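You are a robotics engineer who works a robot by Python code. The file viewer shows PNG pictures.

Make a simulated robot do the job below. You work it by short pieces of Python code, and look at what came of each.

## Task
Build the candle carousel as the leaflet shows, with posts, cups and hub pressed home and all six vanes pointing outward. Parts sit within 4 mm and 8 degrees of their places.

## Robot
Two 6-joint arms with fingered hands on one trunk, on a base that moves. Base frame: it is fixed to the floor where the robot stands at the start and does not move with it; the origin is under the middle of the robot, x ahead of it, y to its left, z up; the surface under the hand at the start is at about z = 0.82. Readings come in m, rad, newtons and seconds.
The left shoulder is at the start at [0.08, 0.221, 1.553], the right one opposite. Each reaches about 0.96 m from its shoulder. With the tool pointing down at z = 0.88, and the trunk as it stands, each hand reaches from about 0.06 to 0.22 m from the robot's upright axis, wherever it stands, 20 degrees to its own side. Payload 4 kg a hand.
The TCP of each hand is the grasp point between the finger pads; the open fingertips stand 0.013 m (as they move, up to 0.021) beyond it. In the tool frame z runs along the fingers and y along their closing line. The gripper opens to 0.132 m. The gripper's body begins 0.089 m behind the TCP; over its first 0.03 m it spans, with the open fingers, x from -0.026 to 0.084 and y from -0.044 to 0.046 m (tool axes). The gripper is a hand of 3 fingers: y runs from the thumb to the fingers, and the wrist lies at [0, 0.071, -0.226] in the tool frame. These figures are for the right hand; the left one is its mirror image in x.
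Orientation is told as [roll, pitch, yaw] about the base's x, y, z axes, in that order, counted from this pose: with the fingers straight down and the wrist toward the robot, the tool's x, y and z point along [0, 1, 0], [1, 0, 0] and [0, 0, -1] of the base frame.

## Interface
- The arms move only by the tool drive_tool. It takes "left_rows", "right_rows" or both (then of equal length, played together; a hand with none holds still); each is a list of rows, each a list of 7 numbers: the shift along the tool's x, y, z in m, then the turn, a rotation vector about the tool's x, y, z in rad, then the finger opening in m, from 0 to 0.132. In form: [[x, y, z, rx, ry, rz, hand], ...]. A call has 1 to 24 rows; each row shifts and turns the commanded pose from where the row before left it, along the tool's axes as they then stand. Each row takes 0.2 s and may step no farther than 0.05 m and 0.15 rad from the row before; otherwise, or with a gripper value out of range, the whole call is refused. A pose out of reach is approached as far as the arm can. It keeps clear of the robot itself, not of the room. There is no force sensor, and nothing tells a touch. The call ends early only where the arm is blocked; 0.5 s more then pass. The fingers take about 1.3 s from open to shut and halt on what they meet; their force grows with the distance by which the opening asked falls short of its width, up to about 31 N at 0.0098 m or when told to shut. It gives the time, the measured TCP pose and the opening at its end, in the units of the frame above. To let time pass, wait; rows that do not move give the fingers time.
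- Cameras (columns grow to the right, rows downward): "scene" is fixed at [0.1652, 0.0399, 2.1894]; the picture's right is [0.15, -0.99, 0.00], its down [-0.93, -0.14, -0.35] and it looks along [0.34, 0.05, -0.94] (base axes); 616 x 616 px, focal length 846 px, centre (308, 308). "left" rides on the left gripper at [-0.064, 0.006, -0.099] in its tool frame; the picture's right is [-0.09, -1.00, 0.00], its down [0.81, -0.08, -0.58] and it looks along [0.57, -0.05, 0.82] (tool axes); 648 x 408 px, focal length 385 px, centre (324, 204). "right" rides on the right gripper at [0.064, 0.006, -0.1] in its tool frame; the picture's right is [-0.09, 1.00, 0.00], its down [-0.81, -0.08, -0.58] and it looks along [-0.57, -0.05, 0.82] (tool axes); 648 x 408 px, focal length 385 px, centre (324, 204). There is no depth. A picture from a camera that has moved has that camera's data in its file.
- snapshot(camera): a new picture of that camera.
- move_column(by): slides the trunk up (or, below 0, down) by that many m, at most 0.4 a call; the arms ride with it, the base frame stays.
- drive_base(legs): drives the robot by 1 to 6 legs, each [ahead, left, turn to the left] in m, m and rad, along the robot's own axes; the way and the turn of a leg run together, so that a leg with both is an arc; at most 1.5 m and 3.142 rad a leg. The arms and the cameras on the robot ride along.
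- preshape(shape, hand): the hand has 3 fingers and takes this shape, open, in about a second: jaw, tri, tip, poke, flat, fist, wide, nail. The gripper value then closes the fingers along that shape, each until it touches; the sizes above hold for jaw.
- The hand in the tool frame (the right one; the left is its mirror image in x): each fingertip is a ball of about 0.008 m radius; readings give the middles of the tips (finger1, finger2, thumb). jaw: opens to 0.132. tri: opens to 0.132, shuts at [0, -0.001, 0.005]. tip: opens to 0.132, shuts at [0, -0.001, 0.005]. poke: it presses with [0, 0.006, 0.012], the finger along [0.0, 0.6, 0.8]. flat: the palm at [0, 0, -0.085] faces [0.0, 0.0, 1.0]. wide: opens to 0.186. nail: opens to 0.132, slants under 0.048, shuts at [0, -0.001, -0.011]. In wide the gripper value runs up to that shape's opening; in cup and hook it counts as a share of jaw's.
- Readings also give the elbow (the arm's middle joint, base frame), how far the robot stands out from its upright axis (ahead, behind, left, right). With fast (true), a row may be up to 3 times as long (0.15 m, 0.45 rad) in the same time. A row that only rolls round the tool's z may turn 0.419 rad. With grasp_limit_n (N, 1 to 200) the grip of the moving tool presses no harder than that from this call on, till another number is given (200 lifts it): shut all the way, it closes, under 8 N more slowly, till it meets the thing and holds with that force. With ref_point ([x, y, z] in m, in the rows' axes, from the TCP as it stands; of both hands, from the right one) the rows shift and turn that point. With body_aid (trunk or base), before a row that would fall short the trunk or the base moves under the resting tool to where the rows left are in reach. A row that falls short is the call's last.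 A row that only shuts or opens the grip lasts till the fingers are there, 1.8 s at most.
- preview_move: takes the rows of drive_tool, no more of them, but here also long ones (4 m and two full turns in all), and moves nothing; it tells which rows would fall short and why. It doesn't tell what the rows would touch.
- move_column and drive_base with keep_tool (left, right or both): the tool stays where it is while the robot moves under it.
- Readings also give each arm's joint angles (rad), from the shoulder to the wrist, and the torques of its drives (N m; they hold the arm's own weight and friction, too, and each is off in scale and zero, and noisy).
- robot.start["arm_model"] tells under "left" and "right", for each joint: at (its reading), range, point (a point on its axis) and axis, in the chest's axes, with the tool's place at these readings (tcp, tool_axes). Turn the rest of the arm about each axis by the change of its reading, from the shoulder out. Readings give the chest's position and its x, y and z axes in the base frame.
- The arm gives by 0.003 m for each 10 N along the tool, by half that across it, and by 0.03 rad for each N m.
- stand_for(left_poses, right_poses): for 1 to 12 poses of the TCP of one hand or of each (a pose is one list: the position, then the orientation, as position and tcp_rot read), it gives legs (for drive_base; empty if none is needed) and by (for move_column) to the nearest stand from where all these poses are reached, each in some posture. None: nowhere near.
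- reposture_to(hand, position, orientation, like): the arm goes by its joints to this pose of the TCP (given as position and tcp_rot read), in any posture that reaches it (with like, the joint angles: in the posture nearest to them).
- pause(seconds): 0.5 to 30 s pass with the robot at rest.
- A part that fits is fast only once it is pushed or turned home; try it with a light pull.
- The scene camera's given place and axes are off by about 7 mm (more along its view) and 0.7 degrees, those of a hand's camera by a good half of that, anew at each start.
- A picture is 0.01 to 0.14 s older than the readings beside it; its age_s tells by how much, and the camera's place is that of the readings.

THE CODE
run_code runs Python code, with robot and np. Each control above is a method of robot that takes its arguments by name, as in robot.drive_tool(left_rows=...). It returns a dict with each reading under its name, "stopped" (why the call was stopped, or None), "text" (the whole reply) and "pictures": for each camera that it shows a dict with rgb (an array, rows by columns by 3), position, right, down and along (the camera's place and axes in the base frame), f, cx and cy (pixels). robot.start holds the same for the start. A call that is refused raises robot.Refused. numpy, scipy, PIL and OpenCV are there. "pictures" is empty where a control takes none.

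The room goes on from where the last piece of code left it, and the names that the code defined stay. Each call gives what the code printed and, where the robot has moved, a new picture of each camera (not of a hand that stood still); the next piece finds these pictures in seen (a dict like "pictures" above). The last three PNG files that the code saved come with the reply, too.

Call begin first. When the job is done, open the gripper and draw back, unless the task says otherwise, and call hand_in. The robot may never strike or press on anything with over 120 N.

Request:
begin()

```text
The code runs in /workdir/runs/start0.
time_s: 0.0
left_position: [0.7293, 0.2208, 1.0236]
left_tcp_rot: [0.001, -0.5, 0.0]
left_opening: 0.1318
left_shape: jaw
left_fingertips: [[-0.0123, 0.0736, 0.0047], [0.0119, 0.0743, 0.0044], [-0.0006, -0.0748, 0.0047]]
left_joint angles: [0.0, 0.641, 0.0, 0.99, 0.0, -1.824, 0.0]
left_joint torques: [0.34, 18.87, -1.35, 7.41, -0.09, -0.16, 0.25]
left_elbow: [0.3331, 0.2212, 1.2738]
right_position: [0.6419, -0.2301, 0.9856]
right_tcp_rot: [-0.001, 0.003, -0.001]
right_opening: 0.1319
right_shape: jaw
right_fingertips: [[0.0122, 0.0743, 0.0054], [-0.0118, 0.0746, 0.0045], [-0.0002, -0.0746, 0.0044]]
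right_joint angles: [0.016, 0.843, 0.0, 0.487, -0.01, -2.026, -0.016]
right_joint torques: [0.04, 23.41, -0.57, 5.88, 0.0, -0.5, -0.02]
right_elbow: [0.3866, -0.227, 1.3324]
trunk travel left (down, up): [-0.806, 0.034]
robot x, y, heading: [0.0014, 0.0019, 0.001]
stands out: [0.807, 0.29, 0.292, 0.294]
chest position: [0.0063, 0.0008, 1.5526]
chest axes: [[1.0, 0.0, -0.0038], [0.0, 1.0, 0.0], [0.0038, 0.0, 1.0]]
at 0 s; pictures: scene, right, left
```

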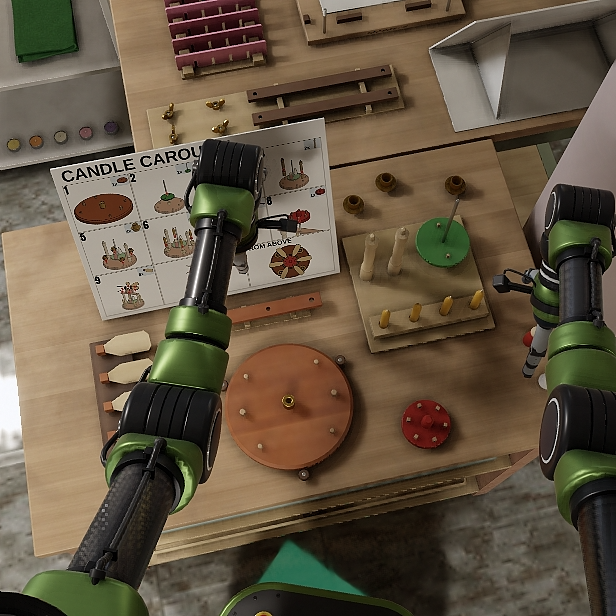

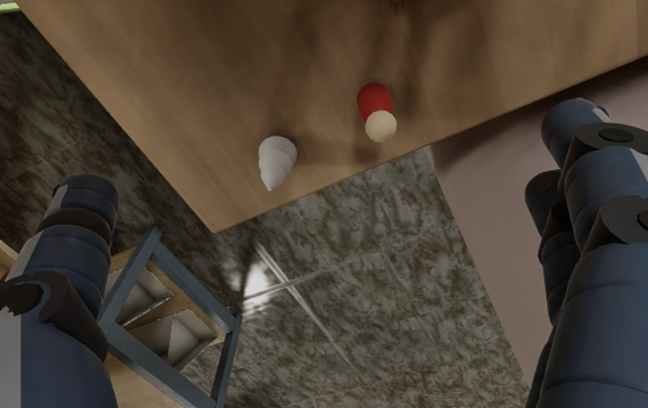

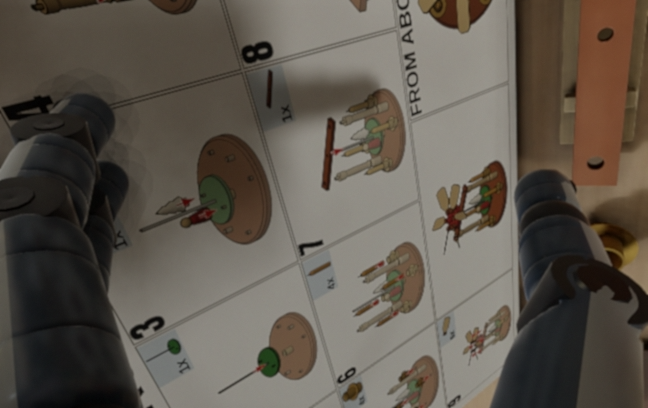

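```python
import json
from PIL import Image
s=robot.start
print(s.keys())
print(json.dumps(s['arm_model'],default=str))
for k,p in s['pictures'].items():
    print(k,{a:b for a,b in p.items() if a!='rgb'})
im=Image.fromarray(s['pictures']['scene']['rgb']); im.resize((1540,1540),Image.LANCZOS).save('scene0.png')
```

```text
dict_keys(['stopped', 'text', 'time_s', 'left_position', 'left_tcp_rot', 'left_opening', 'left_shape', 'left_fingertips', 'left_joint angles', 'left_joint torques', 'left_elbow', 'right_position', 'right_tcp_rot', 'right_opening', 'right_shape', 'right_fingertips', 'right_joint angles', 'right_joint torques', 'right_elbow', 'trunk travel left (down, up)', 'robot x, y, heading', 'stands out', 'chest position', 'chest axes', 'pictures', 'arm_model'])
{"left": {"at": [0.0, 0.63984, 0.0, 0.98908, 0.0, -1.82439, 0.0], "range": [[-1.8675, 1.8675], [-1.15192, 2.16421], [0.0, 0.0], [0.03491, 2.56563], [-2.86234, 2.86234], [-2.00713, 2.00713], [-3.00197, 3.00197]], "point": [[0.0737, 0.2209, 0.104], [0.0741, 0.2209, 0.0004], [0.1416, 0.2209, -0.0896], [0.3295, 0.2209, -0.2768], [0.4411, 0.2209, -0.3079], [0.6732, 0.2209, -0.2934], [0.6599, 0.2209, -0.3622]], "axis": [[-0.0038, 0.0, 1.0], [0.0, -1.0, 0.0], [0.0, 0.0, 0.0], [0.0, -1.0, 0.0], [-0.9981, 0.0, -0.0619], [0.0, -1.0, 0.0], [0.1905, 0.0, 0.9817]], "slides": [false, false, false, false, false, false, false], "tcp": [0.7208, 0.2209, -0.525], "tool_axes": [[0.0, 1.0, 0.0], [0.8745, 0.0, 0.4851], [0.4851, 0.0, -0.8745]]}, "right": {"at": [0.01484, 0.84264, 0.0, 0.48712, -0.01065, -2.02563, -0.01623], "range": [[-1.8675, 1.8675], [-1.15192, 2.16421], [0.0, 0.0], [0.03491, 2.56563], [-2.86234, 2.86234], [-2.00713, 2.00713], [-3.00197, 3.00197]], "point": [[0.0737, -0.2208, 0.104], [0.0741, -0.2208, 0.0004],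 [0.1583, -0.2221, -0.0741], [0.3801, -0.2254, -0.2196], [0.4775, -0.2268, -0.2822], [0.7035, -0.2302, -0.3369], [0.6589, -0.2302, -0.3908]], "axis": [[0.0038, 0.0, -1.0], [-0.0149, -0.9999, 0.0], [0.0, 0.0, 0.0], [-0.0149, -0.9999, 0.0], [0.9719, -0.0145, -0.235], [-0.0124, -0.9999, 0.0103], [-0.6381, 0.0, -0.77]], "slides": [false, false, false, false, false, false, false], "tcp": [0.6342, -0.2302, -0.5629], "tool_axes": [[0.0, 1.0, 0.0], [1.0, 0.0, 0.0061], [0.0061, 0.0, -1.0]]}}
scene {'position': array([0.1652, 0.0399, 2.1894]), 'right': array([ 0.153 , -0.9882,  0.    ]), 'down': array([-0.927 , -0.1436, -0.3465]), 'along': array([ 0.3424,  0.053 , -0.9381]), 'f': 846.2, 'cx': 308.0, 'cy': 308.0, 'age_s': 0.035}
right {'position': array([ 0.648 , -0.1649,  1.0849]), 'right': array([ 0.9957, -0.0927, -0.0021]), 'down': array([-0.0746, -0.8141,  0.5759]), 'along': array([-0.0551, -0.5733, -0.8175]), 'f': 384.9, 'cx': 324.0, 'cy': 204.0, 'age_s': 0.052}
left {'position': array([0.6847, 0.1573, 1.1138]), 'right': array([-0.8741, -0.0939, -0.4765]), 'down': array([-0.3421,  0.8154,  0.4669]), 'along': array([ 0.3446,  0.5712, -0.7449]), 'f': 384.9, 'cx': 324.0, 'cy': 204.0, 'age_s': 0.046}
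at 0 s; pictures: scene0.png
```

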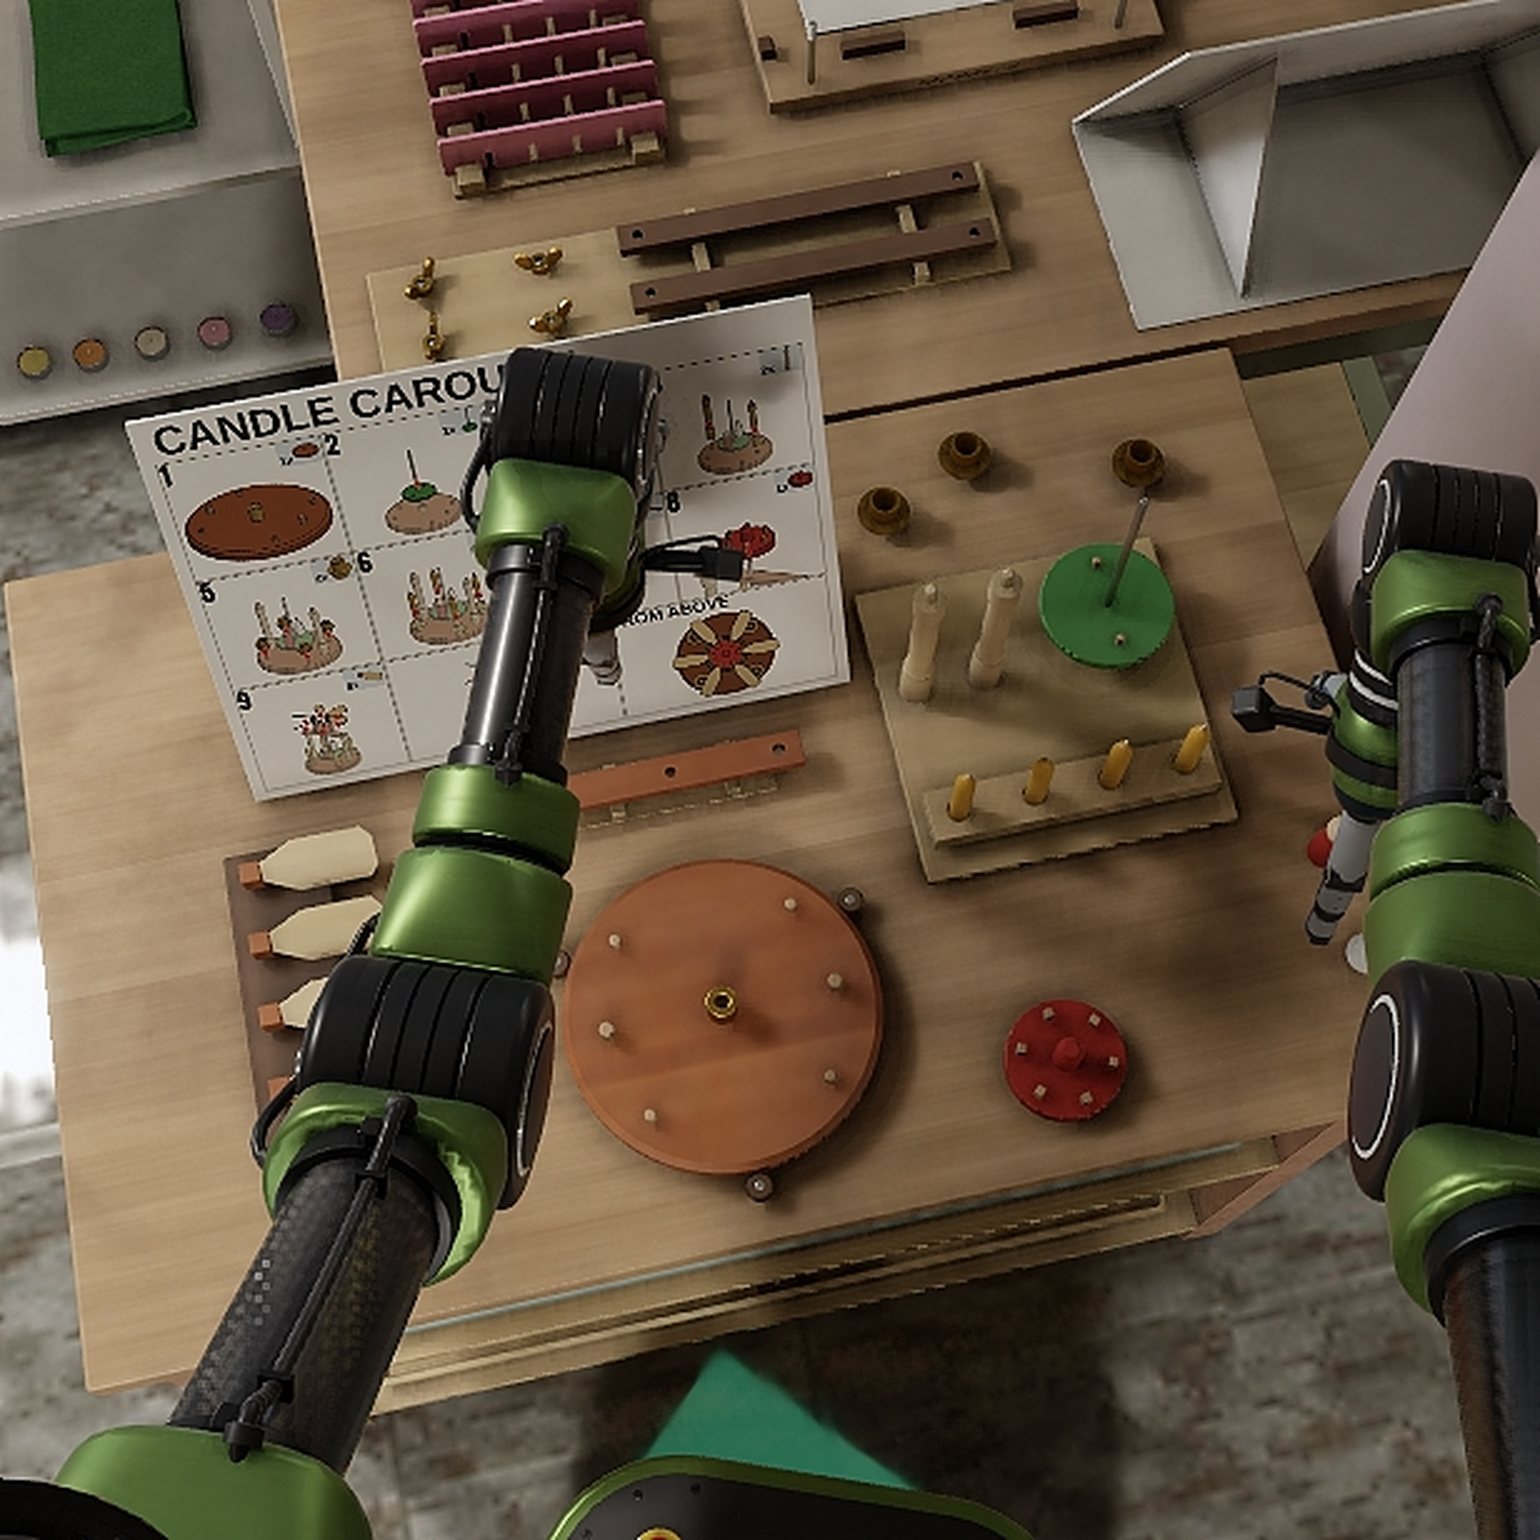

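```python
import time, cv2
from scipy.spatial.transform import Rotation as Rot
from scipy.optimize import least_squares
np.set_printoptions(precision=4,suppress=True,linewidth=160)
R0=np.array([[0,1,0],[1,0,0],[0,0,-1.]]).T
def rpy2R(r): return Rot.from_euler('xyz',r).as_matrix()@R0
def R2rpy(R): return Rot.from_matrix(R@R0.T).as_euler('xyz')
last=robot.start
def upd(r):
    global last
    if 'left_position' in r: last=r
    return r
def pose(h): return np.array(last[h+'_position']), rpy2R(last[h+'_tcp_rot'])
def proj(p,X):
    d=np.asarray(X,float)-p['position']
    z=d@p['along']
    return np.stack([p['cx']+p['f']*(d@p['right'])/z, p['cy']+p['f']*(d@p['down'])/z],-1)
def ray(p,u,v):
    d=p['along']+p['right']*(u-p['cx'])/p['f']+p['down']*(v-p['cy'])/p['f']
    return d/np.linalg.norm(d)
def onz(p,u,v,z):
    d=ray(p,u,v); return p['position']+d*(z-p['position'][2])/d[2]
def tri(obs):
    A=np.zeros((3,3));b=np.zeros(3)
    for p,u,v in obs:
        d=ray(p,u,v);M=np.eye(3)-np.outer(d,d);A+=M;b+=M@p['position']
    X=np.linalg.solve(A,b)
    return X,[np.round(proj(p,X)-[u,v],1) for p,u,v in obs]
AM=robot.start['arm_model']
def fk(h,q,full=False):
    m=AM[h]; R=np.eye(3); t=np.zeros(3); pts=[]
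    for i in range(7):
        a=np.array(m['axis'][i]); pt=np.array(m['point'][i])
        pts.append(R@pt+t)
        if np.linalg.norm(a)<.5: continue
        Ri=Rot.from_rotvec(a/np.linalg.norm(a)*(q[i]-m['at'][i])).as_matrix()
        t=R@(pt-Ri@pt)+t; R=R@Ri
    P=R@np.array(m['tcp'])+t; T=R@np.array(m['tool_axes']).T
    return (P,T,pts) if full else (P,T)
sc=robot.start['pictures']['scene']
for n,(u,v,z) in dict(base=(289,402,.84),hub=(427,424,.84),disc=(443,242,.86),cup1=(353,204,.83),cup2=(386,181,.83),cup3=(455,185,.83),post1=(367,277,.83),post2=(395,271,.83),c1=(384,322,.85),c4=(475,303,.85),beam=(268,308,.84),v1=(100,350,.84),v3=(108,406,.84),lf1=(104,320,.82),lf2=(340,272,.82),t1=(35,556,.82),t2=(2,233,.82),t3=(492,140,.82)).items():
    print(n,onz(sc,u,v,z))
print(robot.start['text'])
```

```text
base [0.4913 0.1217 0.84  ]
hub [ 0.4895 -0.1048  0.84  ]
disc [ 0.8059 -0.0965  0.86  ]
cup1 [0.8703 0.0674 0.83  ]
cup2 [0.9256 0.0145 0.83  ]
cup3 [ 0.9366 -0.1099  0.83  ]
post1 [0.7337 0.0243 0.83  ]
post2 [ 0.7524 -0.0224  0.83  ]
c1 [ 0.6488 -0.0142  0.85  ]
c4 [ 0.7062 -0.1621  0.85  ]
beam [0.6473 0.1833 0.84  ]
v1 [0.5307 0.4478 0.84  ]
v3 [0.4395 0.4123 0.84  ]
lf1 [0.5898 0.4599 0.82  ]
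lf2 [0.7401 0.0721 0.82  ]
t1 [0.1933 0.4742 0.82  ]
t2 [0.7224 0.6784 0.82  ]
t3 [ 1.0469 -0.1702  0.82  ]
time_s: 0.0
left_position: [0.7293, 0.2208, 1.0236]
left_tcp_rot: [0.001, -0.5, 0.0]
left_opening: 0.1318
left_shape: jaw
left_fingertips: [[-0.0123, 0.0736, 0.0047], [0.0119, 0.0743, 0.0044], [-0.0006, -0.0748, 0.0047]]
left_joint angles: [0.0, 0.641, 0.0, 0.99, 0.0, -1.824, 0.0]
left_joint torques: [0.34, 18.87, -1.35, 7.41, -0.09, -0.16, 0.25]
left_elbow: [0.3331, 0.2212, 1.2738]
right_position: [0.6419, -0.2301, 0.9856]
right_tcp_rot: [-0.001, 0.003, -0.001]
right_opening: 0.1319
right_shape: jaw
right_fingertips: [[0.0122, 0.0743, 0.0054], [-0.0118, 0.0746, 0.0045], [-0.0002, -0.0746, 0.0044]]
right_joint angles: [0.016, 0.843, 0.0, 0.487, -0.01, -2.026, -0.016]
right_joint torques: [0.04, 23.41, -0.57, 5.88, 0.0, -0.5, -0.02]
right_elbow: [0.3866, -0.227, 1.3324]
trunk travel left (down, up): [-0.806, 0.034]
robot x, y, heading: [0.0014, 0.0019, 0.001]
stands out: [0.807, 0.29, 0.292, 0.294]
chest position: [0.0063, 0.0008, 1.5526]
chest axes: [[1.0, 0.0, -0.0038], [0.0, 1.0, 0.0], [0.0038, 0.0, 1.0]]
at 0 s; pictures: none, as the robot has not moved
```

```python
grip={'left':0.132,'right':0.132}
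def chest():
    return np.array(last['chest position']), np.array(last['chest axes']).T
IDX=[0,1,3,4,5,6]
def ik(h,P,R,q0=None,ch=None):
    cp,cR=ch if ch is not None else chest()
    Pl=cR.T@(np.asarray(P)-cp); Rl=cR.T@R
    rg=np.array(AM[h]['range'])[IDX]
    q0=np.array(last[h+'_joint angles'] if q0 is None else q0)[IDX]
    def full(x):
        q=np.zeros(7);q[IDX]=x;return q
    def f(x):
        p,T=fk(h,full(x))
        U,_,Vt=np.linalg.svd(T);T=U@Vt
        return np.r_[p-Pl,0.3*Rot.from_matrix(T@Rl.T).as_rotvec()]
    s=least_squares(f,np.clip(q0,rg[:,0]+1e-4,rg[:,1]-1e-4),bounds=(rg[:,0],rg[:,1]),xtol=1e-6,ftol=1e-8,max_nfev=60)
    return full(s.x),np.linalg.norm(s.fun),np.min(np.minimum(s.x-rg[:,0],rg[:,1]-s.x))
def mkrows(P0,Ra,P1,Rb,g,step=0.04,rstep=0.12,nmin=1):
    rv=Rot.from_matrix(Ra.T@Rb).as_rotvec()
    n=max(nmin,int(np.ceil(np.linalg.norm(P1-P0)/step-1e-9)),int(np.ceil(np.linalg.norm(rv)/rstep-1e-9)))
    rows=[];R=Ra.copy();d=(P1-P0)/n;dR=Rot.from_rotvec(rv/n).as_matrix()
    for i in range(n):
        rows.append([*map(float,R.T@d),*map(float,rv/n),float(g)]);R=R@dR
    return rows
def st(h):
    print(h,'t',last['time_s'],'P',np.array(last[h+'_position']),'rpy',np.array(last[h+'_tcp_rot']),'open',last[h+'_opening'],'q',np.array(last[h+'_joint angles']),'chestz',last['chest position'][2],'stopped',last['stopped'])
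pics={}
def drive(h,rows,**kw):
    for i in range(0,len(rows),24):
        r=upd(robot.drive_tool(**{h+'_rows':rows[i:i+24]},**kw))
        pics.update(r['pictures'])
        if r['stopped']:
            print('STOPPED',r['stopped']);break
    return r
def move(h,P=None,R=None,g=None,step=0.04,rstep=0.12,quiet=False,**kw):
    P0,Ra=pose(h)
    P=P0 if P is None else np.array(P,float)
    if R is None: R=Ra
    elif np.shape(R)==(3,): R=rpy2R(R)
    if g is not None: grip[h]=g
    r=drive(h,mkrows(P0,Ra,P,R,grip[h],step,rstep),**kw)
    if not quiet: st(h)
    return r
def snap(c):
    r=robot.snapshot(camera=c); upd(r); pics.update(r['pictures']); return r['pictures'][c]
def save(p,name,box=None,k=2,gain=1.0):
    im=Image.fromarray(np.clip(p['rgb']*gain,0,255).astype(np.uint8))
    if box: im=im.crop(box)
    im.resize((int(im.width*k),int(im.height*k)),Image.LANCZOS).save(name)
print(ik('left',[0.62,0.22,1.15],rpy2R([0,-0.5,0])))
print(ik('left',[0.45,0.55,1.15],rpy2R([0,-0.5,0.6])))
r=move('left',[0.66,0.22,1.15],[0,-0.5,0])
print(r['text'])
```

```text
(array([-0.0036,  0.2854,  0.    ,  1.7324,  0.0007, -2.0071,  0.004 ]), np.float64(0.08269584719965835), np.float64(4.440892098500626e-16))
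(array([ 0.7454,  0.132 ,  0.    ,  1.9188, -0.0266, -2.0071, -0.1615]), np.float64(0.09086883260106521), np.float64(4.440892098500626e-16))
left t 1.8 P [0.7023 0.2198 1.0686] rpy [ 0.001 -0.504 -0.002] open 0.1318 q [-0.002  0.553  0.     1.274 -0.002 -2.018  0.002] chestz 1.5526 stopped None
time_s: 1.8
left_position: [0.7023, 0.2198, 1.0686]
left_tcp_rot: [0.001, -0.504, -0.002]
left_opening: 0.1318
left_shape: jaw
left_fingertips: [[-0.0123, 0.0736, 0.0047], [0.0119, 0.0743, 0.0044], [-0.0006, -0.0748, 0.0047]]
left_joint angles: [-0.002, 0.553, 0.0, 1.274, -0.002, -2.018, 0.002]
left_joint torques: [-0.2, 17.09, -1.37, 7.72, -0.15, -0.08, 0.28]
left_elbow: [0.3087, 0.2188, 1.255]
left hand out of reach, approached as far as the arm can: row 2 (row 2: joint 5 at its end (1 is at the shoulder); short by 0.019 m and 0.0 rad)
right_position: [0.6424, -0.23, 0.9855]
right_tcp_rot: [-0.001, 0.005, -0.001]
right_opening: 0.1319
right_shape: jaw
right_fingertips: [[0.0122, 0.0743, 0.0054], [-0.0118, 0.0746, 0.0045], [-0.0002, -0.0746, 0.0044]]
right_joint angles: [0.014, 0.852, 0.0, 0.469, -0.01, -2.019, -0.016]
right_joint torques: [0.12, 23.56, -0.29, 6.34, -0.08, -0.64, -0.02]
right_elbow: [0.3854, -0.2247, 1.3361]
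left joints allow a turn about the tool's z of: [2.967, -2.967]
trunk travel left (down, up): [-0.806, 0.034]
robot x, y, heading: [0.0014, 0.0019, 0.001]
stands out: [0.78, 0.29, 0.293, 0.294]
chest position: [0.0064, 0.0008, 1.5526]
chest axes: [[1.0, 0.0, -0.0039], [0.0, 1.0, 0.0], [0.0039, 0.0, 1.0]]
at 2 s; pictures: scene, left
```

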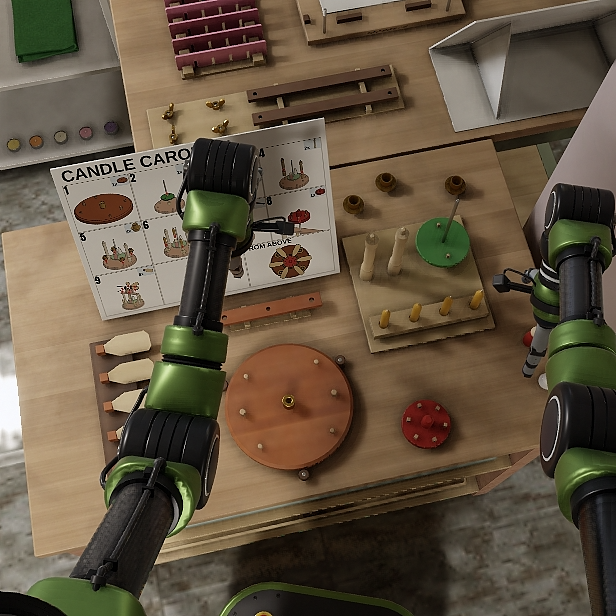

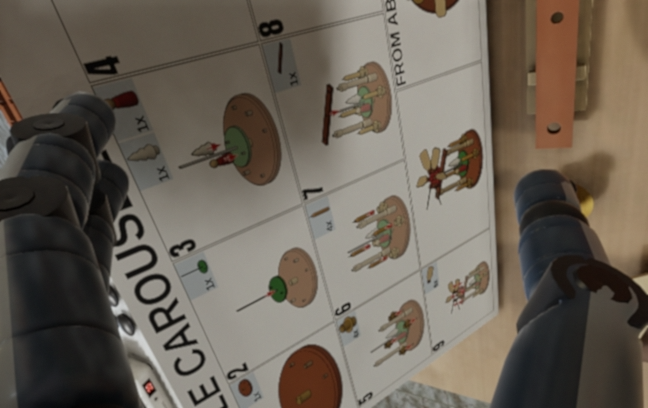

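```python
def iks(h,P,R,ch=None,n=10):
    rg=np.array(AM[h]['range']);rs=np.random.RandomState(0);out=[]
    seeds=[last[h+'_joint angles']]+[[0,.6,0,1.0,a,b,c] for a in(-1.5,0,1.5) for b in(-1.2,1.2) for c in(-2,0,2)]
    for q0 in seeds:
        q,e,m=ik(h,P,R,q0,ch)
        if e<1e-3 and not any(np.abs(q-o[0]).max()<.05 for o in out): out.append((q,m))
    return out
t=time.time()
for P in ([0.49,0.12,0.95],[0.49,0.12,1.15],[0.75,-0.05,0.9]):
  for cz in (1.55,1.35):
    ch=(np.array([0.006,0,cz]),np.eye(3))
    print(P,cz)
    for yaw in range(-180,180,30):
        o=iks('right',P,rpy2R([0,0,np.radians(yaw)]),ch)
        print('  ',yaw,[(np.round(q[IDX],2).tolist(),round(m,2)) for q,m in o])
print(time.time()-t)
```

```text
[0.49, 0.12, 0.95] 1.55
   -180 [([-0.79, 0.27, 1.34, -0.52, -1.14, -2.24], np.float64(0.76)), ([-0.79, 0.27, 1.34, 2.62, 1.14, 0.9], np.float64(0.25))]
   -150 [([-0.72, 0.22, 1.41, -0.15, -0.95, -2.9], np.float64(0.1))]
   -120 [([-0.64, 0.23, 1.39, 0.31, -0.99, 2.65], np.float64(0.35)), ([-0.64, 0.23, 1.39, -2.83, 0.99, -0.49], np.float64(0.03))]
   -90 [([-0.58, 0.3, 1.3, 0.61, -1.23, 2.06], np.float64(0.78)), ([-0.58, 0.3, 1.3, -2.53, 1.23, -1.08], np.float64(0.33))]
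   -60 [([-0.56, 0.41, 1.14, 0.7, -1.53, 1.58], np.float64(0.48)), ([-0.56, 0.41, 1.13, -2.44, 1.53, -1.56], np.float64(0.42))]
   -30 [([-0.58, 0.54, 0.93, 0.63, -1.78, 1.14], np.float64(0.22)), ([-0.58, 0.54, 0.93, -2.51, 1.78, -2.01], np.float64(0.22))]
   0 [([-0.62, 0.66, 0.72, 0.41, -1.95, 0.66], np.float64(0.06)), ([-0.62, 0.66, 0.71, -2.73, 1.95, -2.48], np.float64(0.06))]
   30 [([-0.68, 0.74, 0.56, 0.11, -2.0, 0.16], np.float64(0.01))]
   60 [([-0.74, 0.72, 0.6, -0.22, -1.99, -0.33], np.float64(0.02))]
   90 [([-0.79, 0.62, 0.79, -0.5, -1.9, -0.83], np.float64(0.1)), ([-0.79, 0.62, 0.79, 2.64, 1.9, 2.31], np.float64(0.1))]
   120 [([-0.82, 0.49, 1.0, -0.67, -1.7, -1.29], np.float64(0.3)), ([-0.82, 0.49, 1.0, 2.48, 1.7, 1.85], np.float64(0.3))]
   150 [([-0.83, 0.37, 1.2, -0.68, -1.43, -1.74], np.float64(0.58)), ([-0.83, 0.37, 1.2, 2.46, 1.43, 1.4], np.float64(0.4))]
[0.49, 0.12, 0.95] 1.35
   -180 [([-0.79, 0.38, 1.78, -0.47, -1.62, -2.51], np.float64(0.39)), ([-0.79, 0.38, 1.78, 2.67, 1.62, 0.63], np.float64(0.19))]
   -150 [([-0.72, 0.34, 1.84, -0.12, -1.5, -2.98], np.float64(0.02))]
   -120 [([-0.64, 0.35, 1.83, 0.26, -1.52, 2.81], np.float64(0.19))]
   -90 [([-0.58, 0.4, 1.74, 0.57, -1.69, 2.36], np.float64(0.32)), ([-0.58, 0.4, 1.74, -2.57, 1.69, -0.78], np.float64(0.29))]
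   -60 [([-0.56, 0.49, 1.6, 0.76, -1.94, 1.95], np.float64(0.07)), ([-0.56, 0.49, 1.6, -2.38, 1.94, -1.19], np.float64(0.07))]
   -30 []
   0 []
   30 []
   60 []
   90 []
   120 []
   150 [([-0.82, 0.46, 1.65, -0.71, -1.85, -2.09], np.float64(0.16)), ([-0.82, 0.46, 1.65, 2.43, 1.85, 1.05], np.float64(0.16))]
[0.49, 0.12, 1.15] 1.55
   -180 [([-0.79, 0.38, 1.78, -0.47, -1.62, -2.51], np.float64(0.39)), ([-0.79, 0.38, 1.78, 2.67, 1.62, 0.63], np.float64(0.19))]
   -150 [([-0.72, 0.34, 1.84, -0.12, -1.5, -2.98], np.float64(0.02))]
   -120 [([-0.64, 0.35, 1.83, 0.26, -1.52, 2.81], np.float64(0.19))]
   -90 [([-0.58, 0.4, 1.74, 0.57, -1.69, 2.36], np.float64(0.32)), ([-0.58, 0.4, 1.74, -2.57, 1.69, -0.78], np.float64(0.29))]
   -60 [([-0.56, 0.49, 1.6, 0.76, -1.94, 1.95], np.float64(0.07)), ([-0.56, 0.49, 1.6, -2.38, 1.94, -1.19], np.float64(0.07))]
   -30 []
   0 []
   30 []
   60 []
   90 []
   120 []
   150 [([-0.82, 0.46, 1.65, -0.71, -1.85, -2.09], np.float64(0.16)), ([-0.82, 0.46, 1.65, 2.43, 1.85, 1.05], np.float64(0.16))]
[0.49, 0.12, 1.15] 1.35
   -180 []
   -150 []
   -120 [([-0.64, 0.71, 1.94, 0.28, -1.98, 2.94], np.float64(0.02)), ([-0.64, 0.71, 1.94, -2.86, 1.98, -0.2], np.float64(0.0))]
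   -90 []
   -60 []
   -30 []
   0 []
   30 []
   60 []
   90 []
   120 []
   150 []
[0.75, -0.05, 0.9] 1.55
   -180 []
   -150 []
   -120 []
   -90 []
   -60 []
   -30 []
   0 []
   30 []
   60 []
   90 []
   120 []
   150 []
[0.75, -0.05, 0.9] 1.35
   -180 [([-0.28, 0.73, 1.02, -0.2, -1.09, -2.83], np.float64(0.17))]
   -150 [([-0.22, 0.73, 1.02, 0.22, -1.09, 2.8], np.float64(0.2))]
   -120 [([-0.17, 0.82, 0.87, 0.55, -1.25, 2.21], np.float64(0.76)), ([-0.17, 0.82, 0.87, -2.59, 1.25, -0.93], np.float64(0.27))]
   -90 [([-0.15, 1.01, 0.5, 0.7, -1.43, 1.65], np.float64(0.46)), ([-0.15, 1.01, 0.49, -2.44, 1.43, -1.5], np.float64(0.42))]
   -60 []
   -30 []
   0 []
   30 []
   60 []
   90 []
   120 [([-0.35, 0.99, 0.53, -0.69, -1.43, -1.67], np.float64(0.49)), ([-0.35, 1.0, 0.53, 2.45, 1.42, 1.47], np.float64(0.41))]
   150 [([-0.33, 0.81, 0.88, -0.54, -1.24, -2.23], np.float64(0.77)), ([-0.33, 0.81, 0.88, 2.61, 1.24, 0.91], np.float64(0.26))]
110.07267236709595
at 2 s; pictures: none, as the robot has not moved
```

```python
def unit(v): v=np.array(v,float); return v/np.linalg.norm(v)
def rot(a,t):
    a=unit(a);K=np.array([[0,-a[2],a[1]],[a[2],0,-a[0]],[-a[1],a[0],0]]);return np.eye(3)+np.sin(t)*K+(1-np.cos(t))*K@K
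def wrap(a): return (a+np.pi)%(2*np.pi)-np.pi
ml=AM['left']; _S=np.array(ml['point'][1]);_E=np.array(ml['point'][3]);_W=np.array(ml['point'][5])
L1=np.linalg.norm(_E-_S);L2=np.linalg.norm(_W-_E)
a1=np.arctan2((_E-_S)[2],(_E-_S)[0])-ml['at'][1]
a2=np.arctan2((_W-_E)[2],(_W-_E)[0])-ml['at'][1]-ml['at'][3]
af=np.arctan2(0.0619,0.9981)-ml['at'][1]-ml['at'][3]
TA=np.array(ml['tool_axes']).T
Wt=TA.T@(_W-np.array(ml['tcp']))
e7=-np.array(ml['axis'][6]); F7=np.array([e7,[0,1,0],np.cross(e7,[0,1,0])]).T; M7=F7.T@TA
RG=np.array(ml['range'])[IDX]
def aik(h,P,R,ch=None):
    cp,cR=ch if ch is not None else chest()
    s=1 if h=='left' else -1
    W=cR.T@(np.asarray(P)+R@Wt-cp)-np.array([0.0741,s*0.2209,0.0004]);Rl=cR.T@R
    out=[]
    for back in (0,1):
        y=np.arctan2(W[1],W[0]);r=np.hypot(W[0],W[1])
        if back: y=wrap(y+np.pi);r=-r
        D=np.hypot(r,W[2]);c=(D*D-L1*L1-L2*L2)/(2*L1*L2)
        if abs(c)>1: continue
        e=np.arccos(c);t1=np.arctan2(W[2],r)-np.arctan2(L2*np.sin(e),L1+L2*np.cos(e))
        q2=wrap(t1-a1);q4=e+a1-a2
        F=rot([0,0,1],y)@rot([0,-1,0],q2+q4+af)
        A=F.T@Rl@M7.T   # = Rx(a) Ry(b) Rx(c)
        b=np.arccos(np.clip(A[0,0],-1,1));a=np.arctan2(A[1,0],-A[2,0]);cc=np.arctan2(A[0,1],A[0,2])
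        for (aa,bb,c2) in((a,b,cc),(wrap(a+np.pi),-b,wrap(cc+np.pi))):
            q=np.array([s*y,q2,q4,-s*aa,-bb,-s*c2])
            out.append((q,float(np.min(np.minimum(q-RG[:,0],RG[:,1]-q)))))
    return out
def near(h,P,R,q0=None,ch=None):
    q0=np.array(last[h+'_joint angles'])[IDX] if q0 is None else q0
    o=aik(h,P,R,ch)
    if not o: return None,-9
    return min(o,key=lambda x:np.abs(x[0]-q0).sum())
def CH(z,x=0.006,y=0,th=0): return (np.array([x,y,z]),rot([0,0,1],th))
for h in('left','right'): print(near(h,*pose(h)),last[h+'_joint angles'])
print(aik('right',[0.49,0.12,0.95],rpy2R([0,0,-np.pi/2]),CH(1.55))[:2],Wt)
def chk(h,wps,q0=None,ch=None,start=None,verbose=True):
    P0,Ra=pose(h) if start is None else start
    q=np.array(last[h+'_joint angles'])[IDX] if q0 is None else q0;mm=9;jump=0
    for P,R in wps:
        P=np.array(P,float);R=rpy2R(R) if np.shape(R)==(3,) else R
        rv=Rot.from_matrix(Ra.T@R).as_rotvec()
        for t in np.linspace(0,1,21)[1:]:
            q1,m=near(h,P0+(P-P0)*t,Ra@Rot.from_rotvec(rv*t).as_matrix(),q,ch)
            if q1 is None:
                if verbose: print('unreachable',P0+(P-P0)*t)
                return -9
            jump=max(jump,np.abs(q1-q).max());q=q1;mm=min(mm,m)
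        if verbose: print('wp',P,'q',q,'margin',round(m,2),'min',round(mm,2),'jump',round(jump,2))
        P0,Ra=P,R
    return mm
def Rzy(z,y):
    z=unit(z);y=unit(np.array(y,float)-z*(z@np.array(y,float)));return np.array([np.cross(y,z),y,z]).T
CAM={}
for h in('left','right'):
    p=robot.start['pictures'][h];P=np.array(robot.start[h+'_position']);R=rpy2R(robot.start[h+'_tcp_rot'])
    CAM[h]=(R.T@(p['position']-P),R.T@np.array([p['right'],p['down'],p['along']]).T);print(CAM[h])
def campose(h,C,target,right):
    al=unit(np.array(target)-C);rt=unit(np.array(right)-al*(al@np.array(right)));Rc=np.array([rt,np.cross(al,rt),al]).T
    R=Rc@CAM[h][1].T;U,_,Vt=np.linalg.svd(R);R=U@Vt
    return np.array(C)-R@CAM[h][0],R
```

```text
(array([-0.0035,  0.5671,  1.2408, -0.0005, -2.002 ,  0.0019]), 0.005102971784693988) [-0.002, 0.553, 0.0, 1.274, -0.002, -2.018, 0.002]
(array([ 0.0153,  0.9293,  0.3074, -0.0107, -1.9397, -0.0142]), 0.06739991864638473) [0.014, 0.852, 0.0, 0.469, -0.01, -2.019, -0.016]
[(array([-0.5828,  0.2988,  1.2966,  0.6052, -1.2325,  2.0557]), 0.7746239598165601), (array([-0.5828,  0.2988,  1.2966, -2.5364,  1.2325, -1.0859]), 0.3259512332993677)] [ 0.      0.0707 -0.2256]
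(array([-0.0634,  0.0041, -0.1006]), array([[-0.0939,  0.816 ,  0.5704],
       [-0.9955, -0.0764, -0.0547],
       [-0.001 , -0.5729,  0.8195]]))
(array([ 0.0651,  0.0057, -0.0994]), array([[-0.0917, -0.8147, -0.5725],
       [ 0.9958, -0.0755, -0.0521],
       [-0.0008, -0.5749,  0.8182]]))
at 2 s; pictures: none, as the robot has not moved
```

```python
pl=pics['left'];ps=pics['scene']
for a,b in(((236,373),(133,177)),((365,396),(83,237)),((437,346),(98,280)),((270,25),(269,200)),((497,315),(104,320)),((553,129),(229,316))):
    print(tri([(pl,*a),(ps,*b)]))
for yaw in (-120,-90,-70,-60,90,110,120):
  for pit in (0,-0.3,-0.6):
    R=rot([0,1,0],pit)@rpy2R([0,0,np.radians(yaw)])
    print(yaw,pit,chk('left',[([0.68,0.22,1.12],rpy2R([0,-0.8,0])),([0.55,0.25,1.12],R)],verbose=False))
```

```text
Traceback (most recent call last):
  File "code6", line 2, in <module>
    pl=pics['left'];ps=pics['scene']
       ~~~~^^^^^^^^
KeyError: 'left'
at 2 s; pictures: none, as the robot has not moved
```

```python
print(seen.keys())
pl=seen['left'];ps=seen['scene']
for a,b in(((236,373),(133,177)),((365,396),(83,237)),((437,346),(98,280)),((270,25),(269,200)),((497,315),(104,320)),((553,129),(229,316))):
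    print(tri([(pl,*a),(ps,*b)]))
for yaw in (-120,-90,-70,-60,90,110,120):
  for pit in (0,-0.3,-0.6):
    R=rot([0,1,0],pit)@rpy2R([0,0,np.radians(yaw)])
    print(yaw,pit,chk('left',[([0.68,0.22,1.12],rpy2R([0,-0.8,0])),([0.55,0.25,1.12],R)],verbose=False))
```

```text
dict_keys(['scene', 'right', 'left'])
(array([0.7546, 0.3994, 1.0513]), [array([6.5, 1.6]), array([ 0.9, -2.7])])
(array([0.6806, 0.4814, 0.9707]), [array([7.1, 0. ]), array([-0.2, -3.9])])
(array([0.6396, 0.4663, 0.8964]), [array([ 7.3, -1.2]), array([-1.2, -4. ])])
(array([0.7641, 0.1931, 1.0105]), [array([1.1, 2.6]), array([ 0.7, -0.2])])
(array([0.5947, 0.4636, 0.8245]), [array([ 7.1, -2.2]), array([-2. , -3.9])])
(array([0.6262, 0.253 , 0.84  ]), [array([ 7.8, -8.2]), array([-3.6, -2.3])])
-120 0 -0.023457599327573853
-120 -0.3 0.005620709759744269
-120 -0.6 0.005620709759744269
-90 0 -0.1371036108409962
-90 -0.3 -0.02898472189286716
-90 -0.6 0.005620709759744269
-70 0 -0.24311985601339403
-70 -0.3 -0.10472209806563537
-70 -0.6 0.005620709759744269
-60 0 -0.3082099536336642
-60 -0.3 -0.15912825089566418
-60 -0.6 0.0035268545587796574
90 0 -0.15932574579360548
90 -0.3 -0.04259364719520997
90 -0.6 0.005620709759744269
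110 0 -0.06860453021138602
110 -0.3 0.005620709759744269
110 -0.6 0.005620709759744269
120 0 -0.032644943649055236
120 -0.3 0.005620709759744269
120 -0.6 0.005620709759744269
at 2 s; pictures: none, as the robot has not moved
```

```python
LC=np.array([0.725,0.285,0.96]);LN=unit([-0.81,-0.31,0.5]);LR=np.array([0.36,-0.93,0])
P,R=campose('left',LC+0.33*LN,LC,LR);print(P,R2rpy(R),R)
w=[([0.66,0.22,1.12],rpy2R([0,-0.9,0])),(P,R)]
if chk('left',w)>0:
    for a,b in w: move('left',a,b)
```

```text
[0.556  0.2225 1.0703] [-1.6584 -0.092   1.9465] [[ 0.0478 -0.3654  0.9296]
 [ 0.1172  0.9263  0.3581]
 [-0.992   0.0918  0.0871]]
wp [0.66 0.22 1.12] q [-0.0038  0.234   1.8    -0.0008 -1.8321  0.0035] margin 0.18 min 0.01 jump 0.04
wp [0.556  0.2225 1.0703] q [-0.0599 -0.3129  1.6157  2.3543 -0.3815 -0.9456] margin 0.51 min 0.01 jump 0.33
left t 3.2 P [0.6594 0.2202 1.1227] rpy [-0.004 -0.898  0.004] open 0.1318 q [ 0.     0.227  0.     1.826  0.002 -1.85   0.002] chestz 1.5537 stopped None
left t 6.7 P [0.5562 0.2225 1.069 ] rpy [-1.659 -0.095  1.949] open 0.1318 q [-0.059 -0.321  0.     1.621  2.358 -0.382 -0.953] chestz 1.5537 stopped None
at 7 s; pictures: scene, left
```

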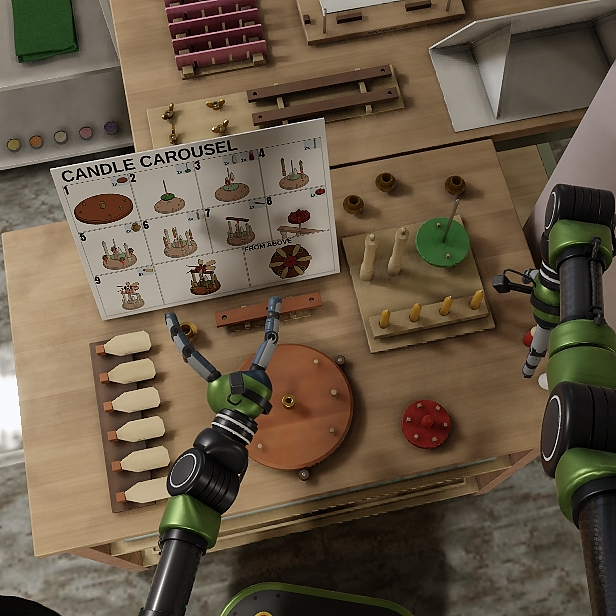

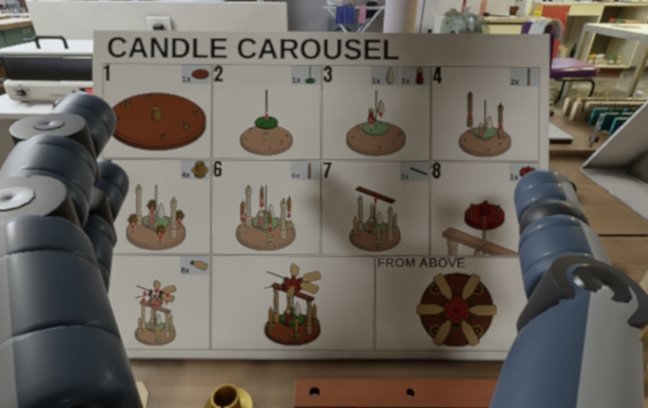

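```python
pl=seen['left'];ps=seen['scene'];scene1=ps
for a,b in(((94,32),(50,168)),((550,33),(324,118)),((456,308),(290,261)),((157,114),(102,204)),((313,391),(229,316)),((409,392),(268,308))):
    print(tri([(pl,*a),(ps,*b)]))
save(pl,'leaf_all.png',(80,20,570,370),3.2,1.4)
```

```text
(array([0.7297, 0.5123, 1.0859]), [array([-2.5,  0.5]), array([ 1.1, -0.9])])
(array([0.8774, 0.1281, 1.0833]), [array([3.2, 0.7]), array([-1.7, -0.6])])
(array([0.7249, 0.1615, 0.8761]), [array([4.9, 2.9]), array([-2.4, -1.1])])
(array([0.7123, 0.4437, 1.0237]), [array([-2.4,  0.6]), array([ 1.1, -0.8])])
(array([0.6045, 0.2443, 0.8875]), [array([ 8.8, -0.4]), array([-3.5,  0.9])])
(array([0.641 , 0.1856, 0.8615]), [array([5.7, 4. ]), array([-2.5, -1.1])])
at 7 s; pictures: leaf_all.png
```

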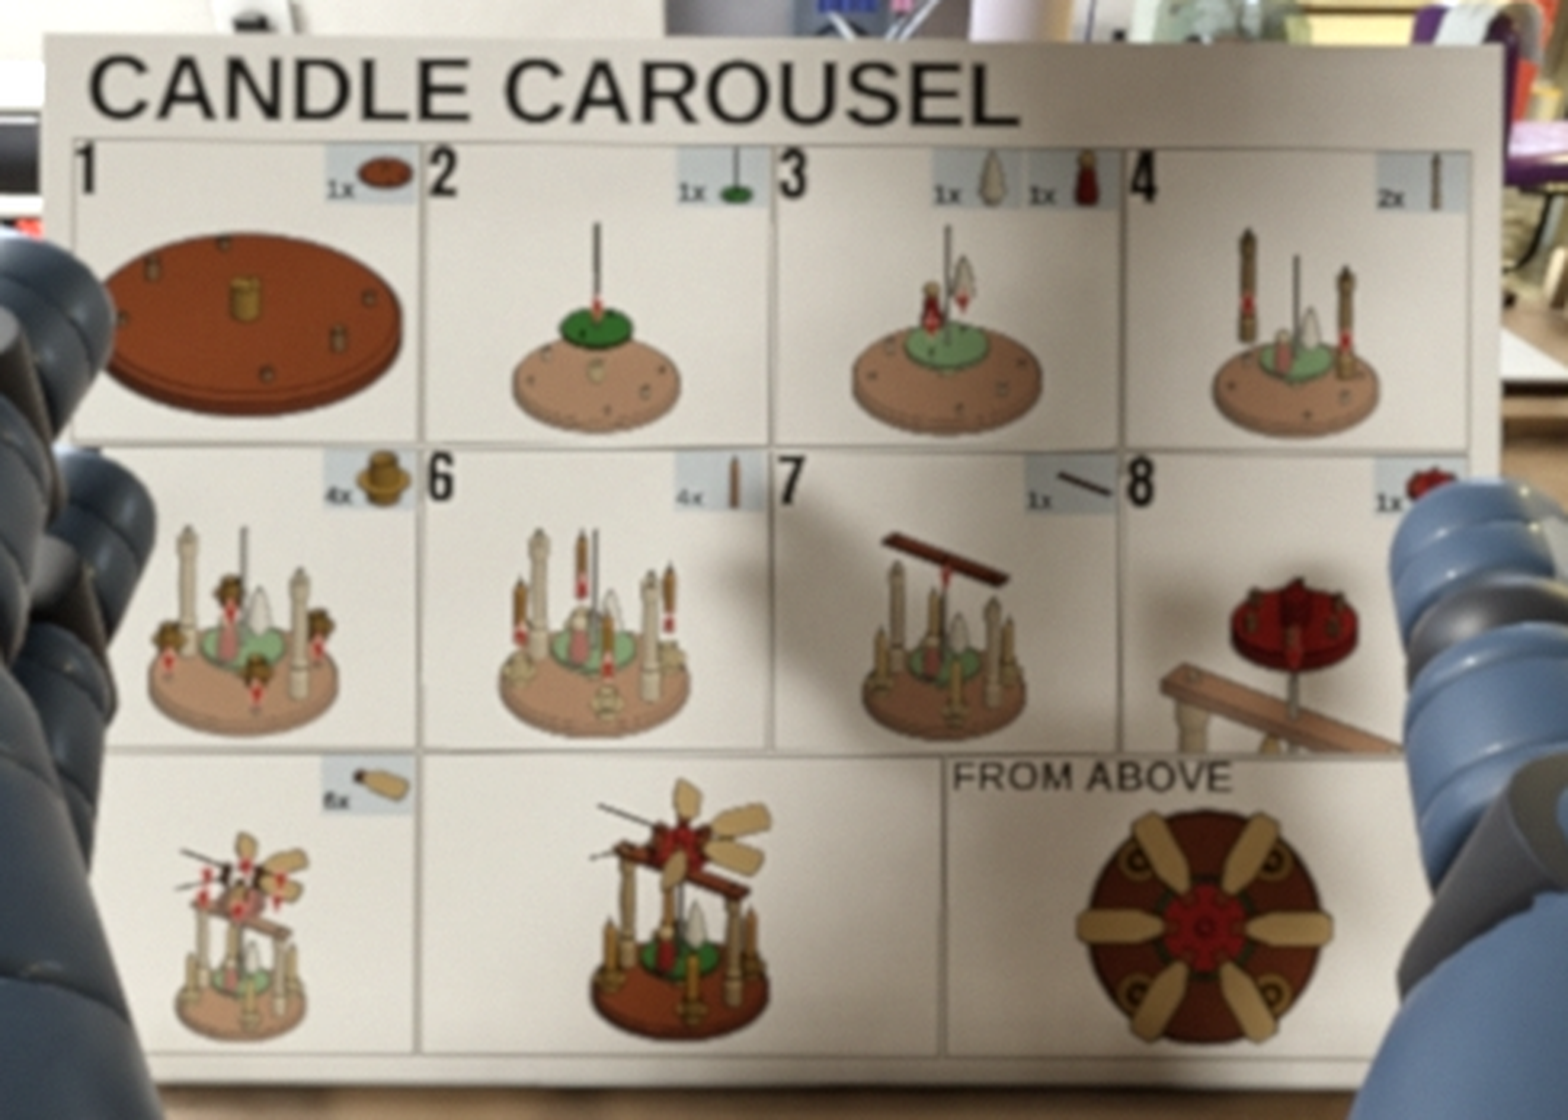

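```python
def onplane(p,u,v,X0,n):
    d=ray(p,u,v);return p['position']+d*((X0-p['position'])@n)/(d@n)
X0=np.array([0.7249,0.1615,0.8761]);A=np.array([0.7297,0.5123,1.0859]);B=np.array([0.8774,0.1281,1.0833])
n=unit(np.cross(A-X0,B-X0));n*=np.sign(n[2]);print(n)
views=[]
for (u,v,tilt) in((350,115,0),(270,205,0.15),(370,290,0.4)):
    T=onplane(pl,u,v,X0,n);d=Rot.from_rotvec(-unit(LR)*tilt).apply(n)
    P,R=campose('left',T+0.19*d,T,LR)
    tips=[(P+R@np.array([0,y,0.013])-X0)@n for y in(-.08,.08)]
    print(T,d,P,'tipclear',tips,'wrist',P+R@Wt);views.append((P,R))
print(chk('left',views))
```

```text
[-0.7894 -0.3071  0.5315]
[0.7758 0.2836 1.0222] [-0.7894 -0.3071  0.5315] [0.7216 0.2646 1.0647] tipclear [np.float64(0.056135879961492434), np.float64(0.06488183190423952)] wrist [0.4858 0.2483 1.0602]
[0.7108 0.3343 0.9549] [-0.7065 -0.275   0.6521] [0.6632 0.3179 1.0056] tipclear [np.float64(0.05447010603956752), np.float64(0.061288962552324015)] wrist [0.4291 0.3022 1.0348]
[0.7054 0.2387 0.8918] [-0.534  -0.2082  0.8194] [0.671  0.2274 0.9533] tipclear [np.float64(0.04901175066020236), np.float64(0.05229039959410558)] wrist [0.4501 0.2168 1.0371]
wp [0.7216 0.2646 1.0647] q [ 0.0656  0.1337  1.1672  2.1043 -0.4555 -0.6954] margin 0.76 min 0.53 jump 0.03
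wp [0.6632 0.3179 1.0056] q [ 0.2258  0.0238  1.2204  1.8301 -0.5721 -0.3984] margin 1.03 min 0.53 jump 0.03
wp [0.671  0.2274 0.9533] q [-0.0125  0.055   1.191   1.505  -0.3384  0.1116] margin 1.16 min 0.53 jump 0.03
0.5253667242983839
at 7 s; pictures: none, as the robot has not moved
```

```python
Pback,Rback=pose('left')
for i,(P,R) in enumerate(views):
    move('left',P,R);p=snap('left');save(p,f'leaf{i}.png',(90,0,570,408),3,1.5)
move('left',Pback,Rback)
```

```text
left t 9.0 P [0.7209 0.2649 1.0655] rpy [-1.623 -0.096  1.943] open 0.1318 q [ 0.07   0.12   0.     1.194  2.084 -0.457 -0.675] chestz 1.5542 stopped None
left t 10.8 P [0.6623 0.3183 1.0043] rpy [-1.468 -0.09   1.937] open 0.1318 q [ 0.234  0.012  0.     1.237  1.826 -0.576 -0.389] chestz 1.5542 stopped None
left t 11.9 P [0.6696 0.229  0.9534] rpy [-1.221 -0.091  1.91 ] open 0.1318 q [-0.009  0.038  0.     1.222  1.478 -0.342  0.138] chestz 1.5542 stopped None
left t 13.7 P [0.5589 0.2229 1.0706] rpy [-1.657 -0.094  1.945] open 0.1318 q [-0.061 -0.314  0.     1.621  2.347 -0.377 -0.937] chestz 1.5528 stopped None
at 14 s; pictures: scene, left, leaf0.png, leaf1.png, leaf2.png
```

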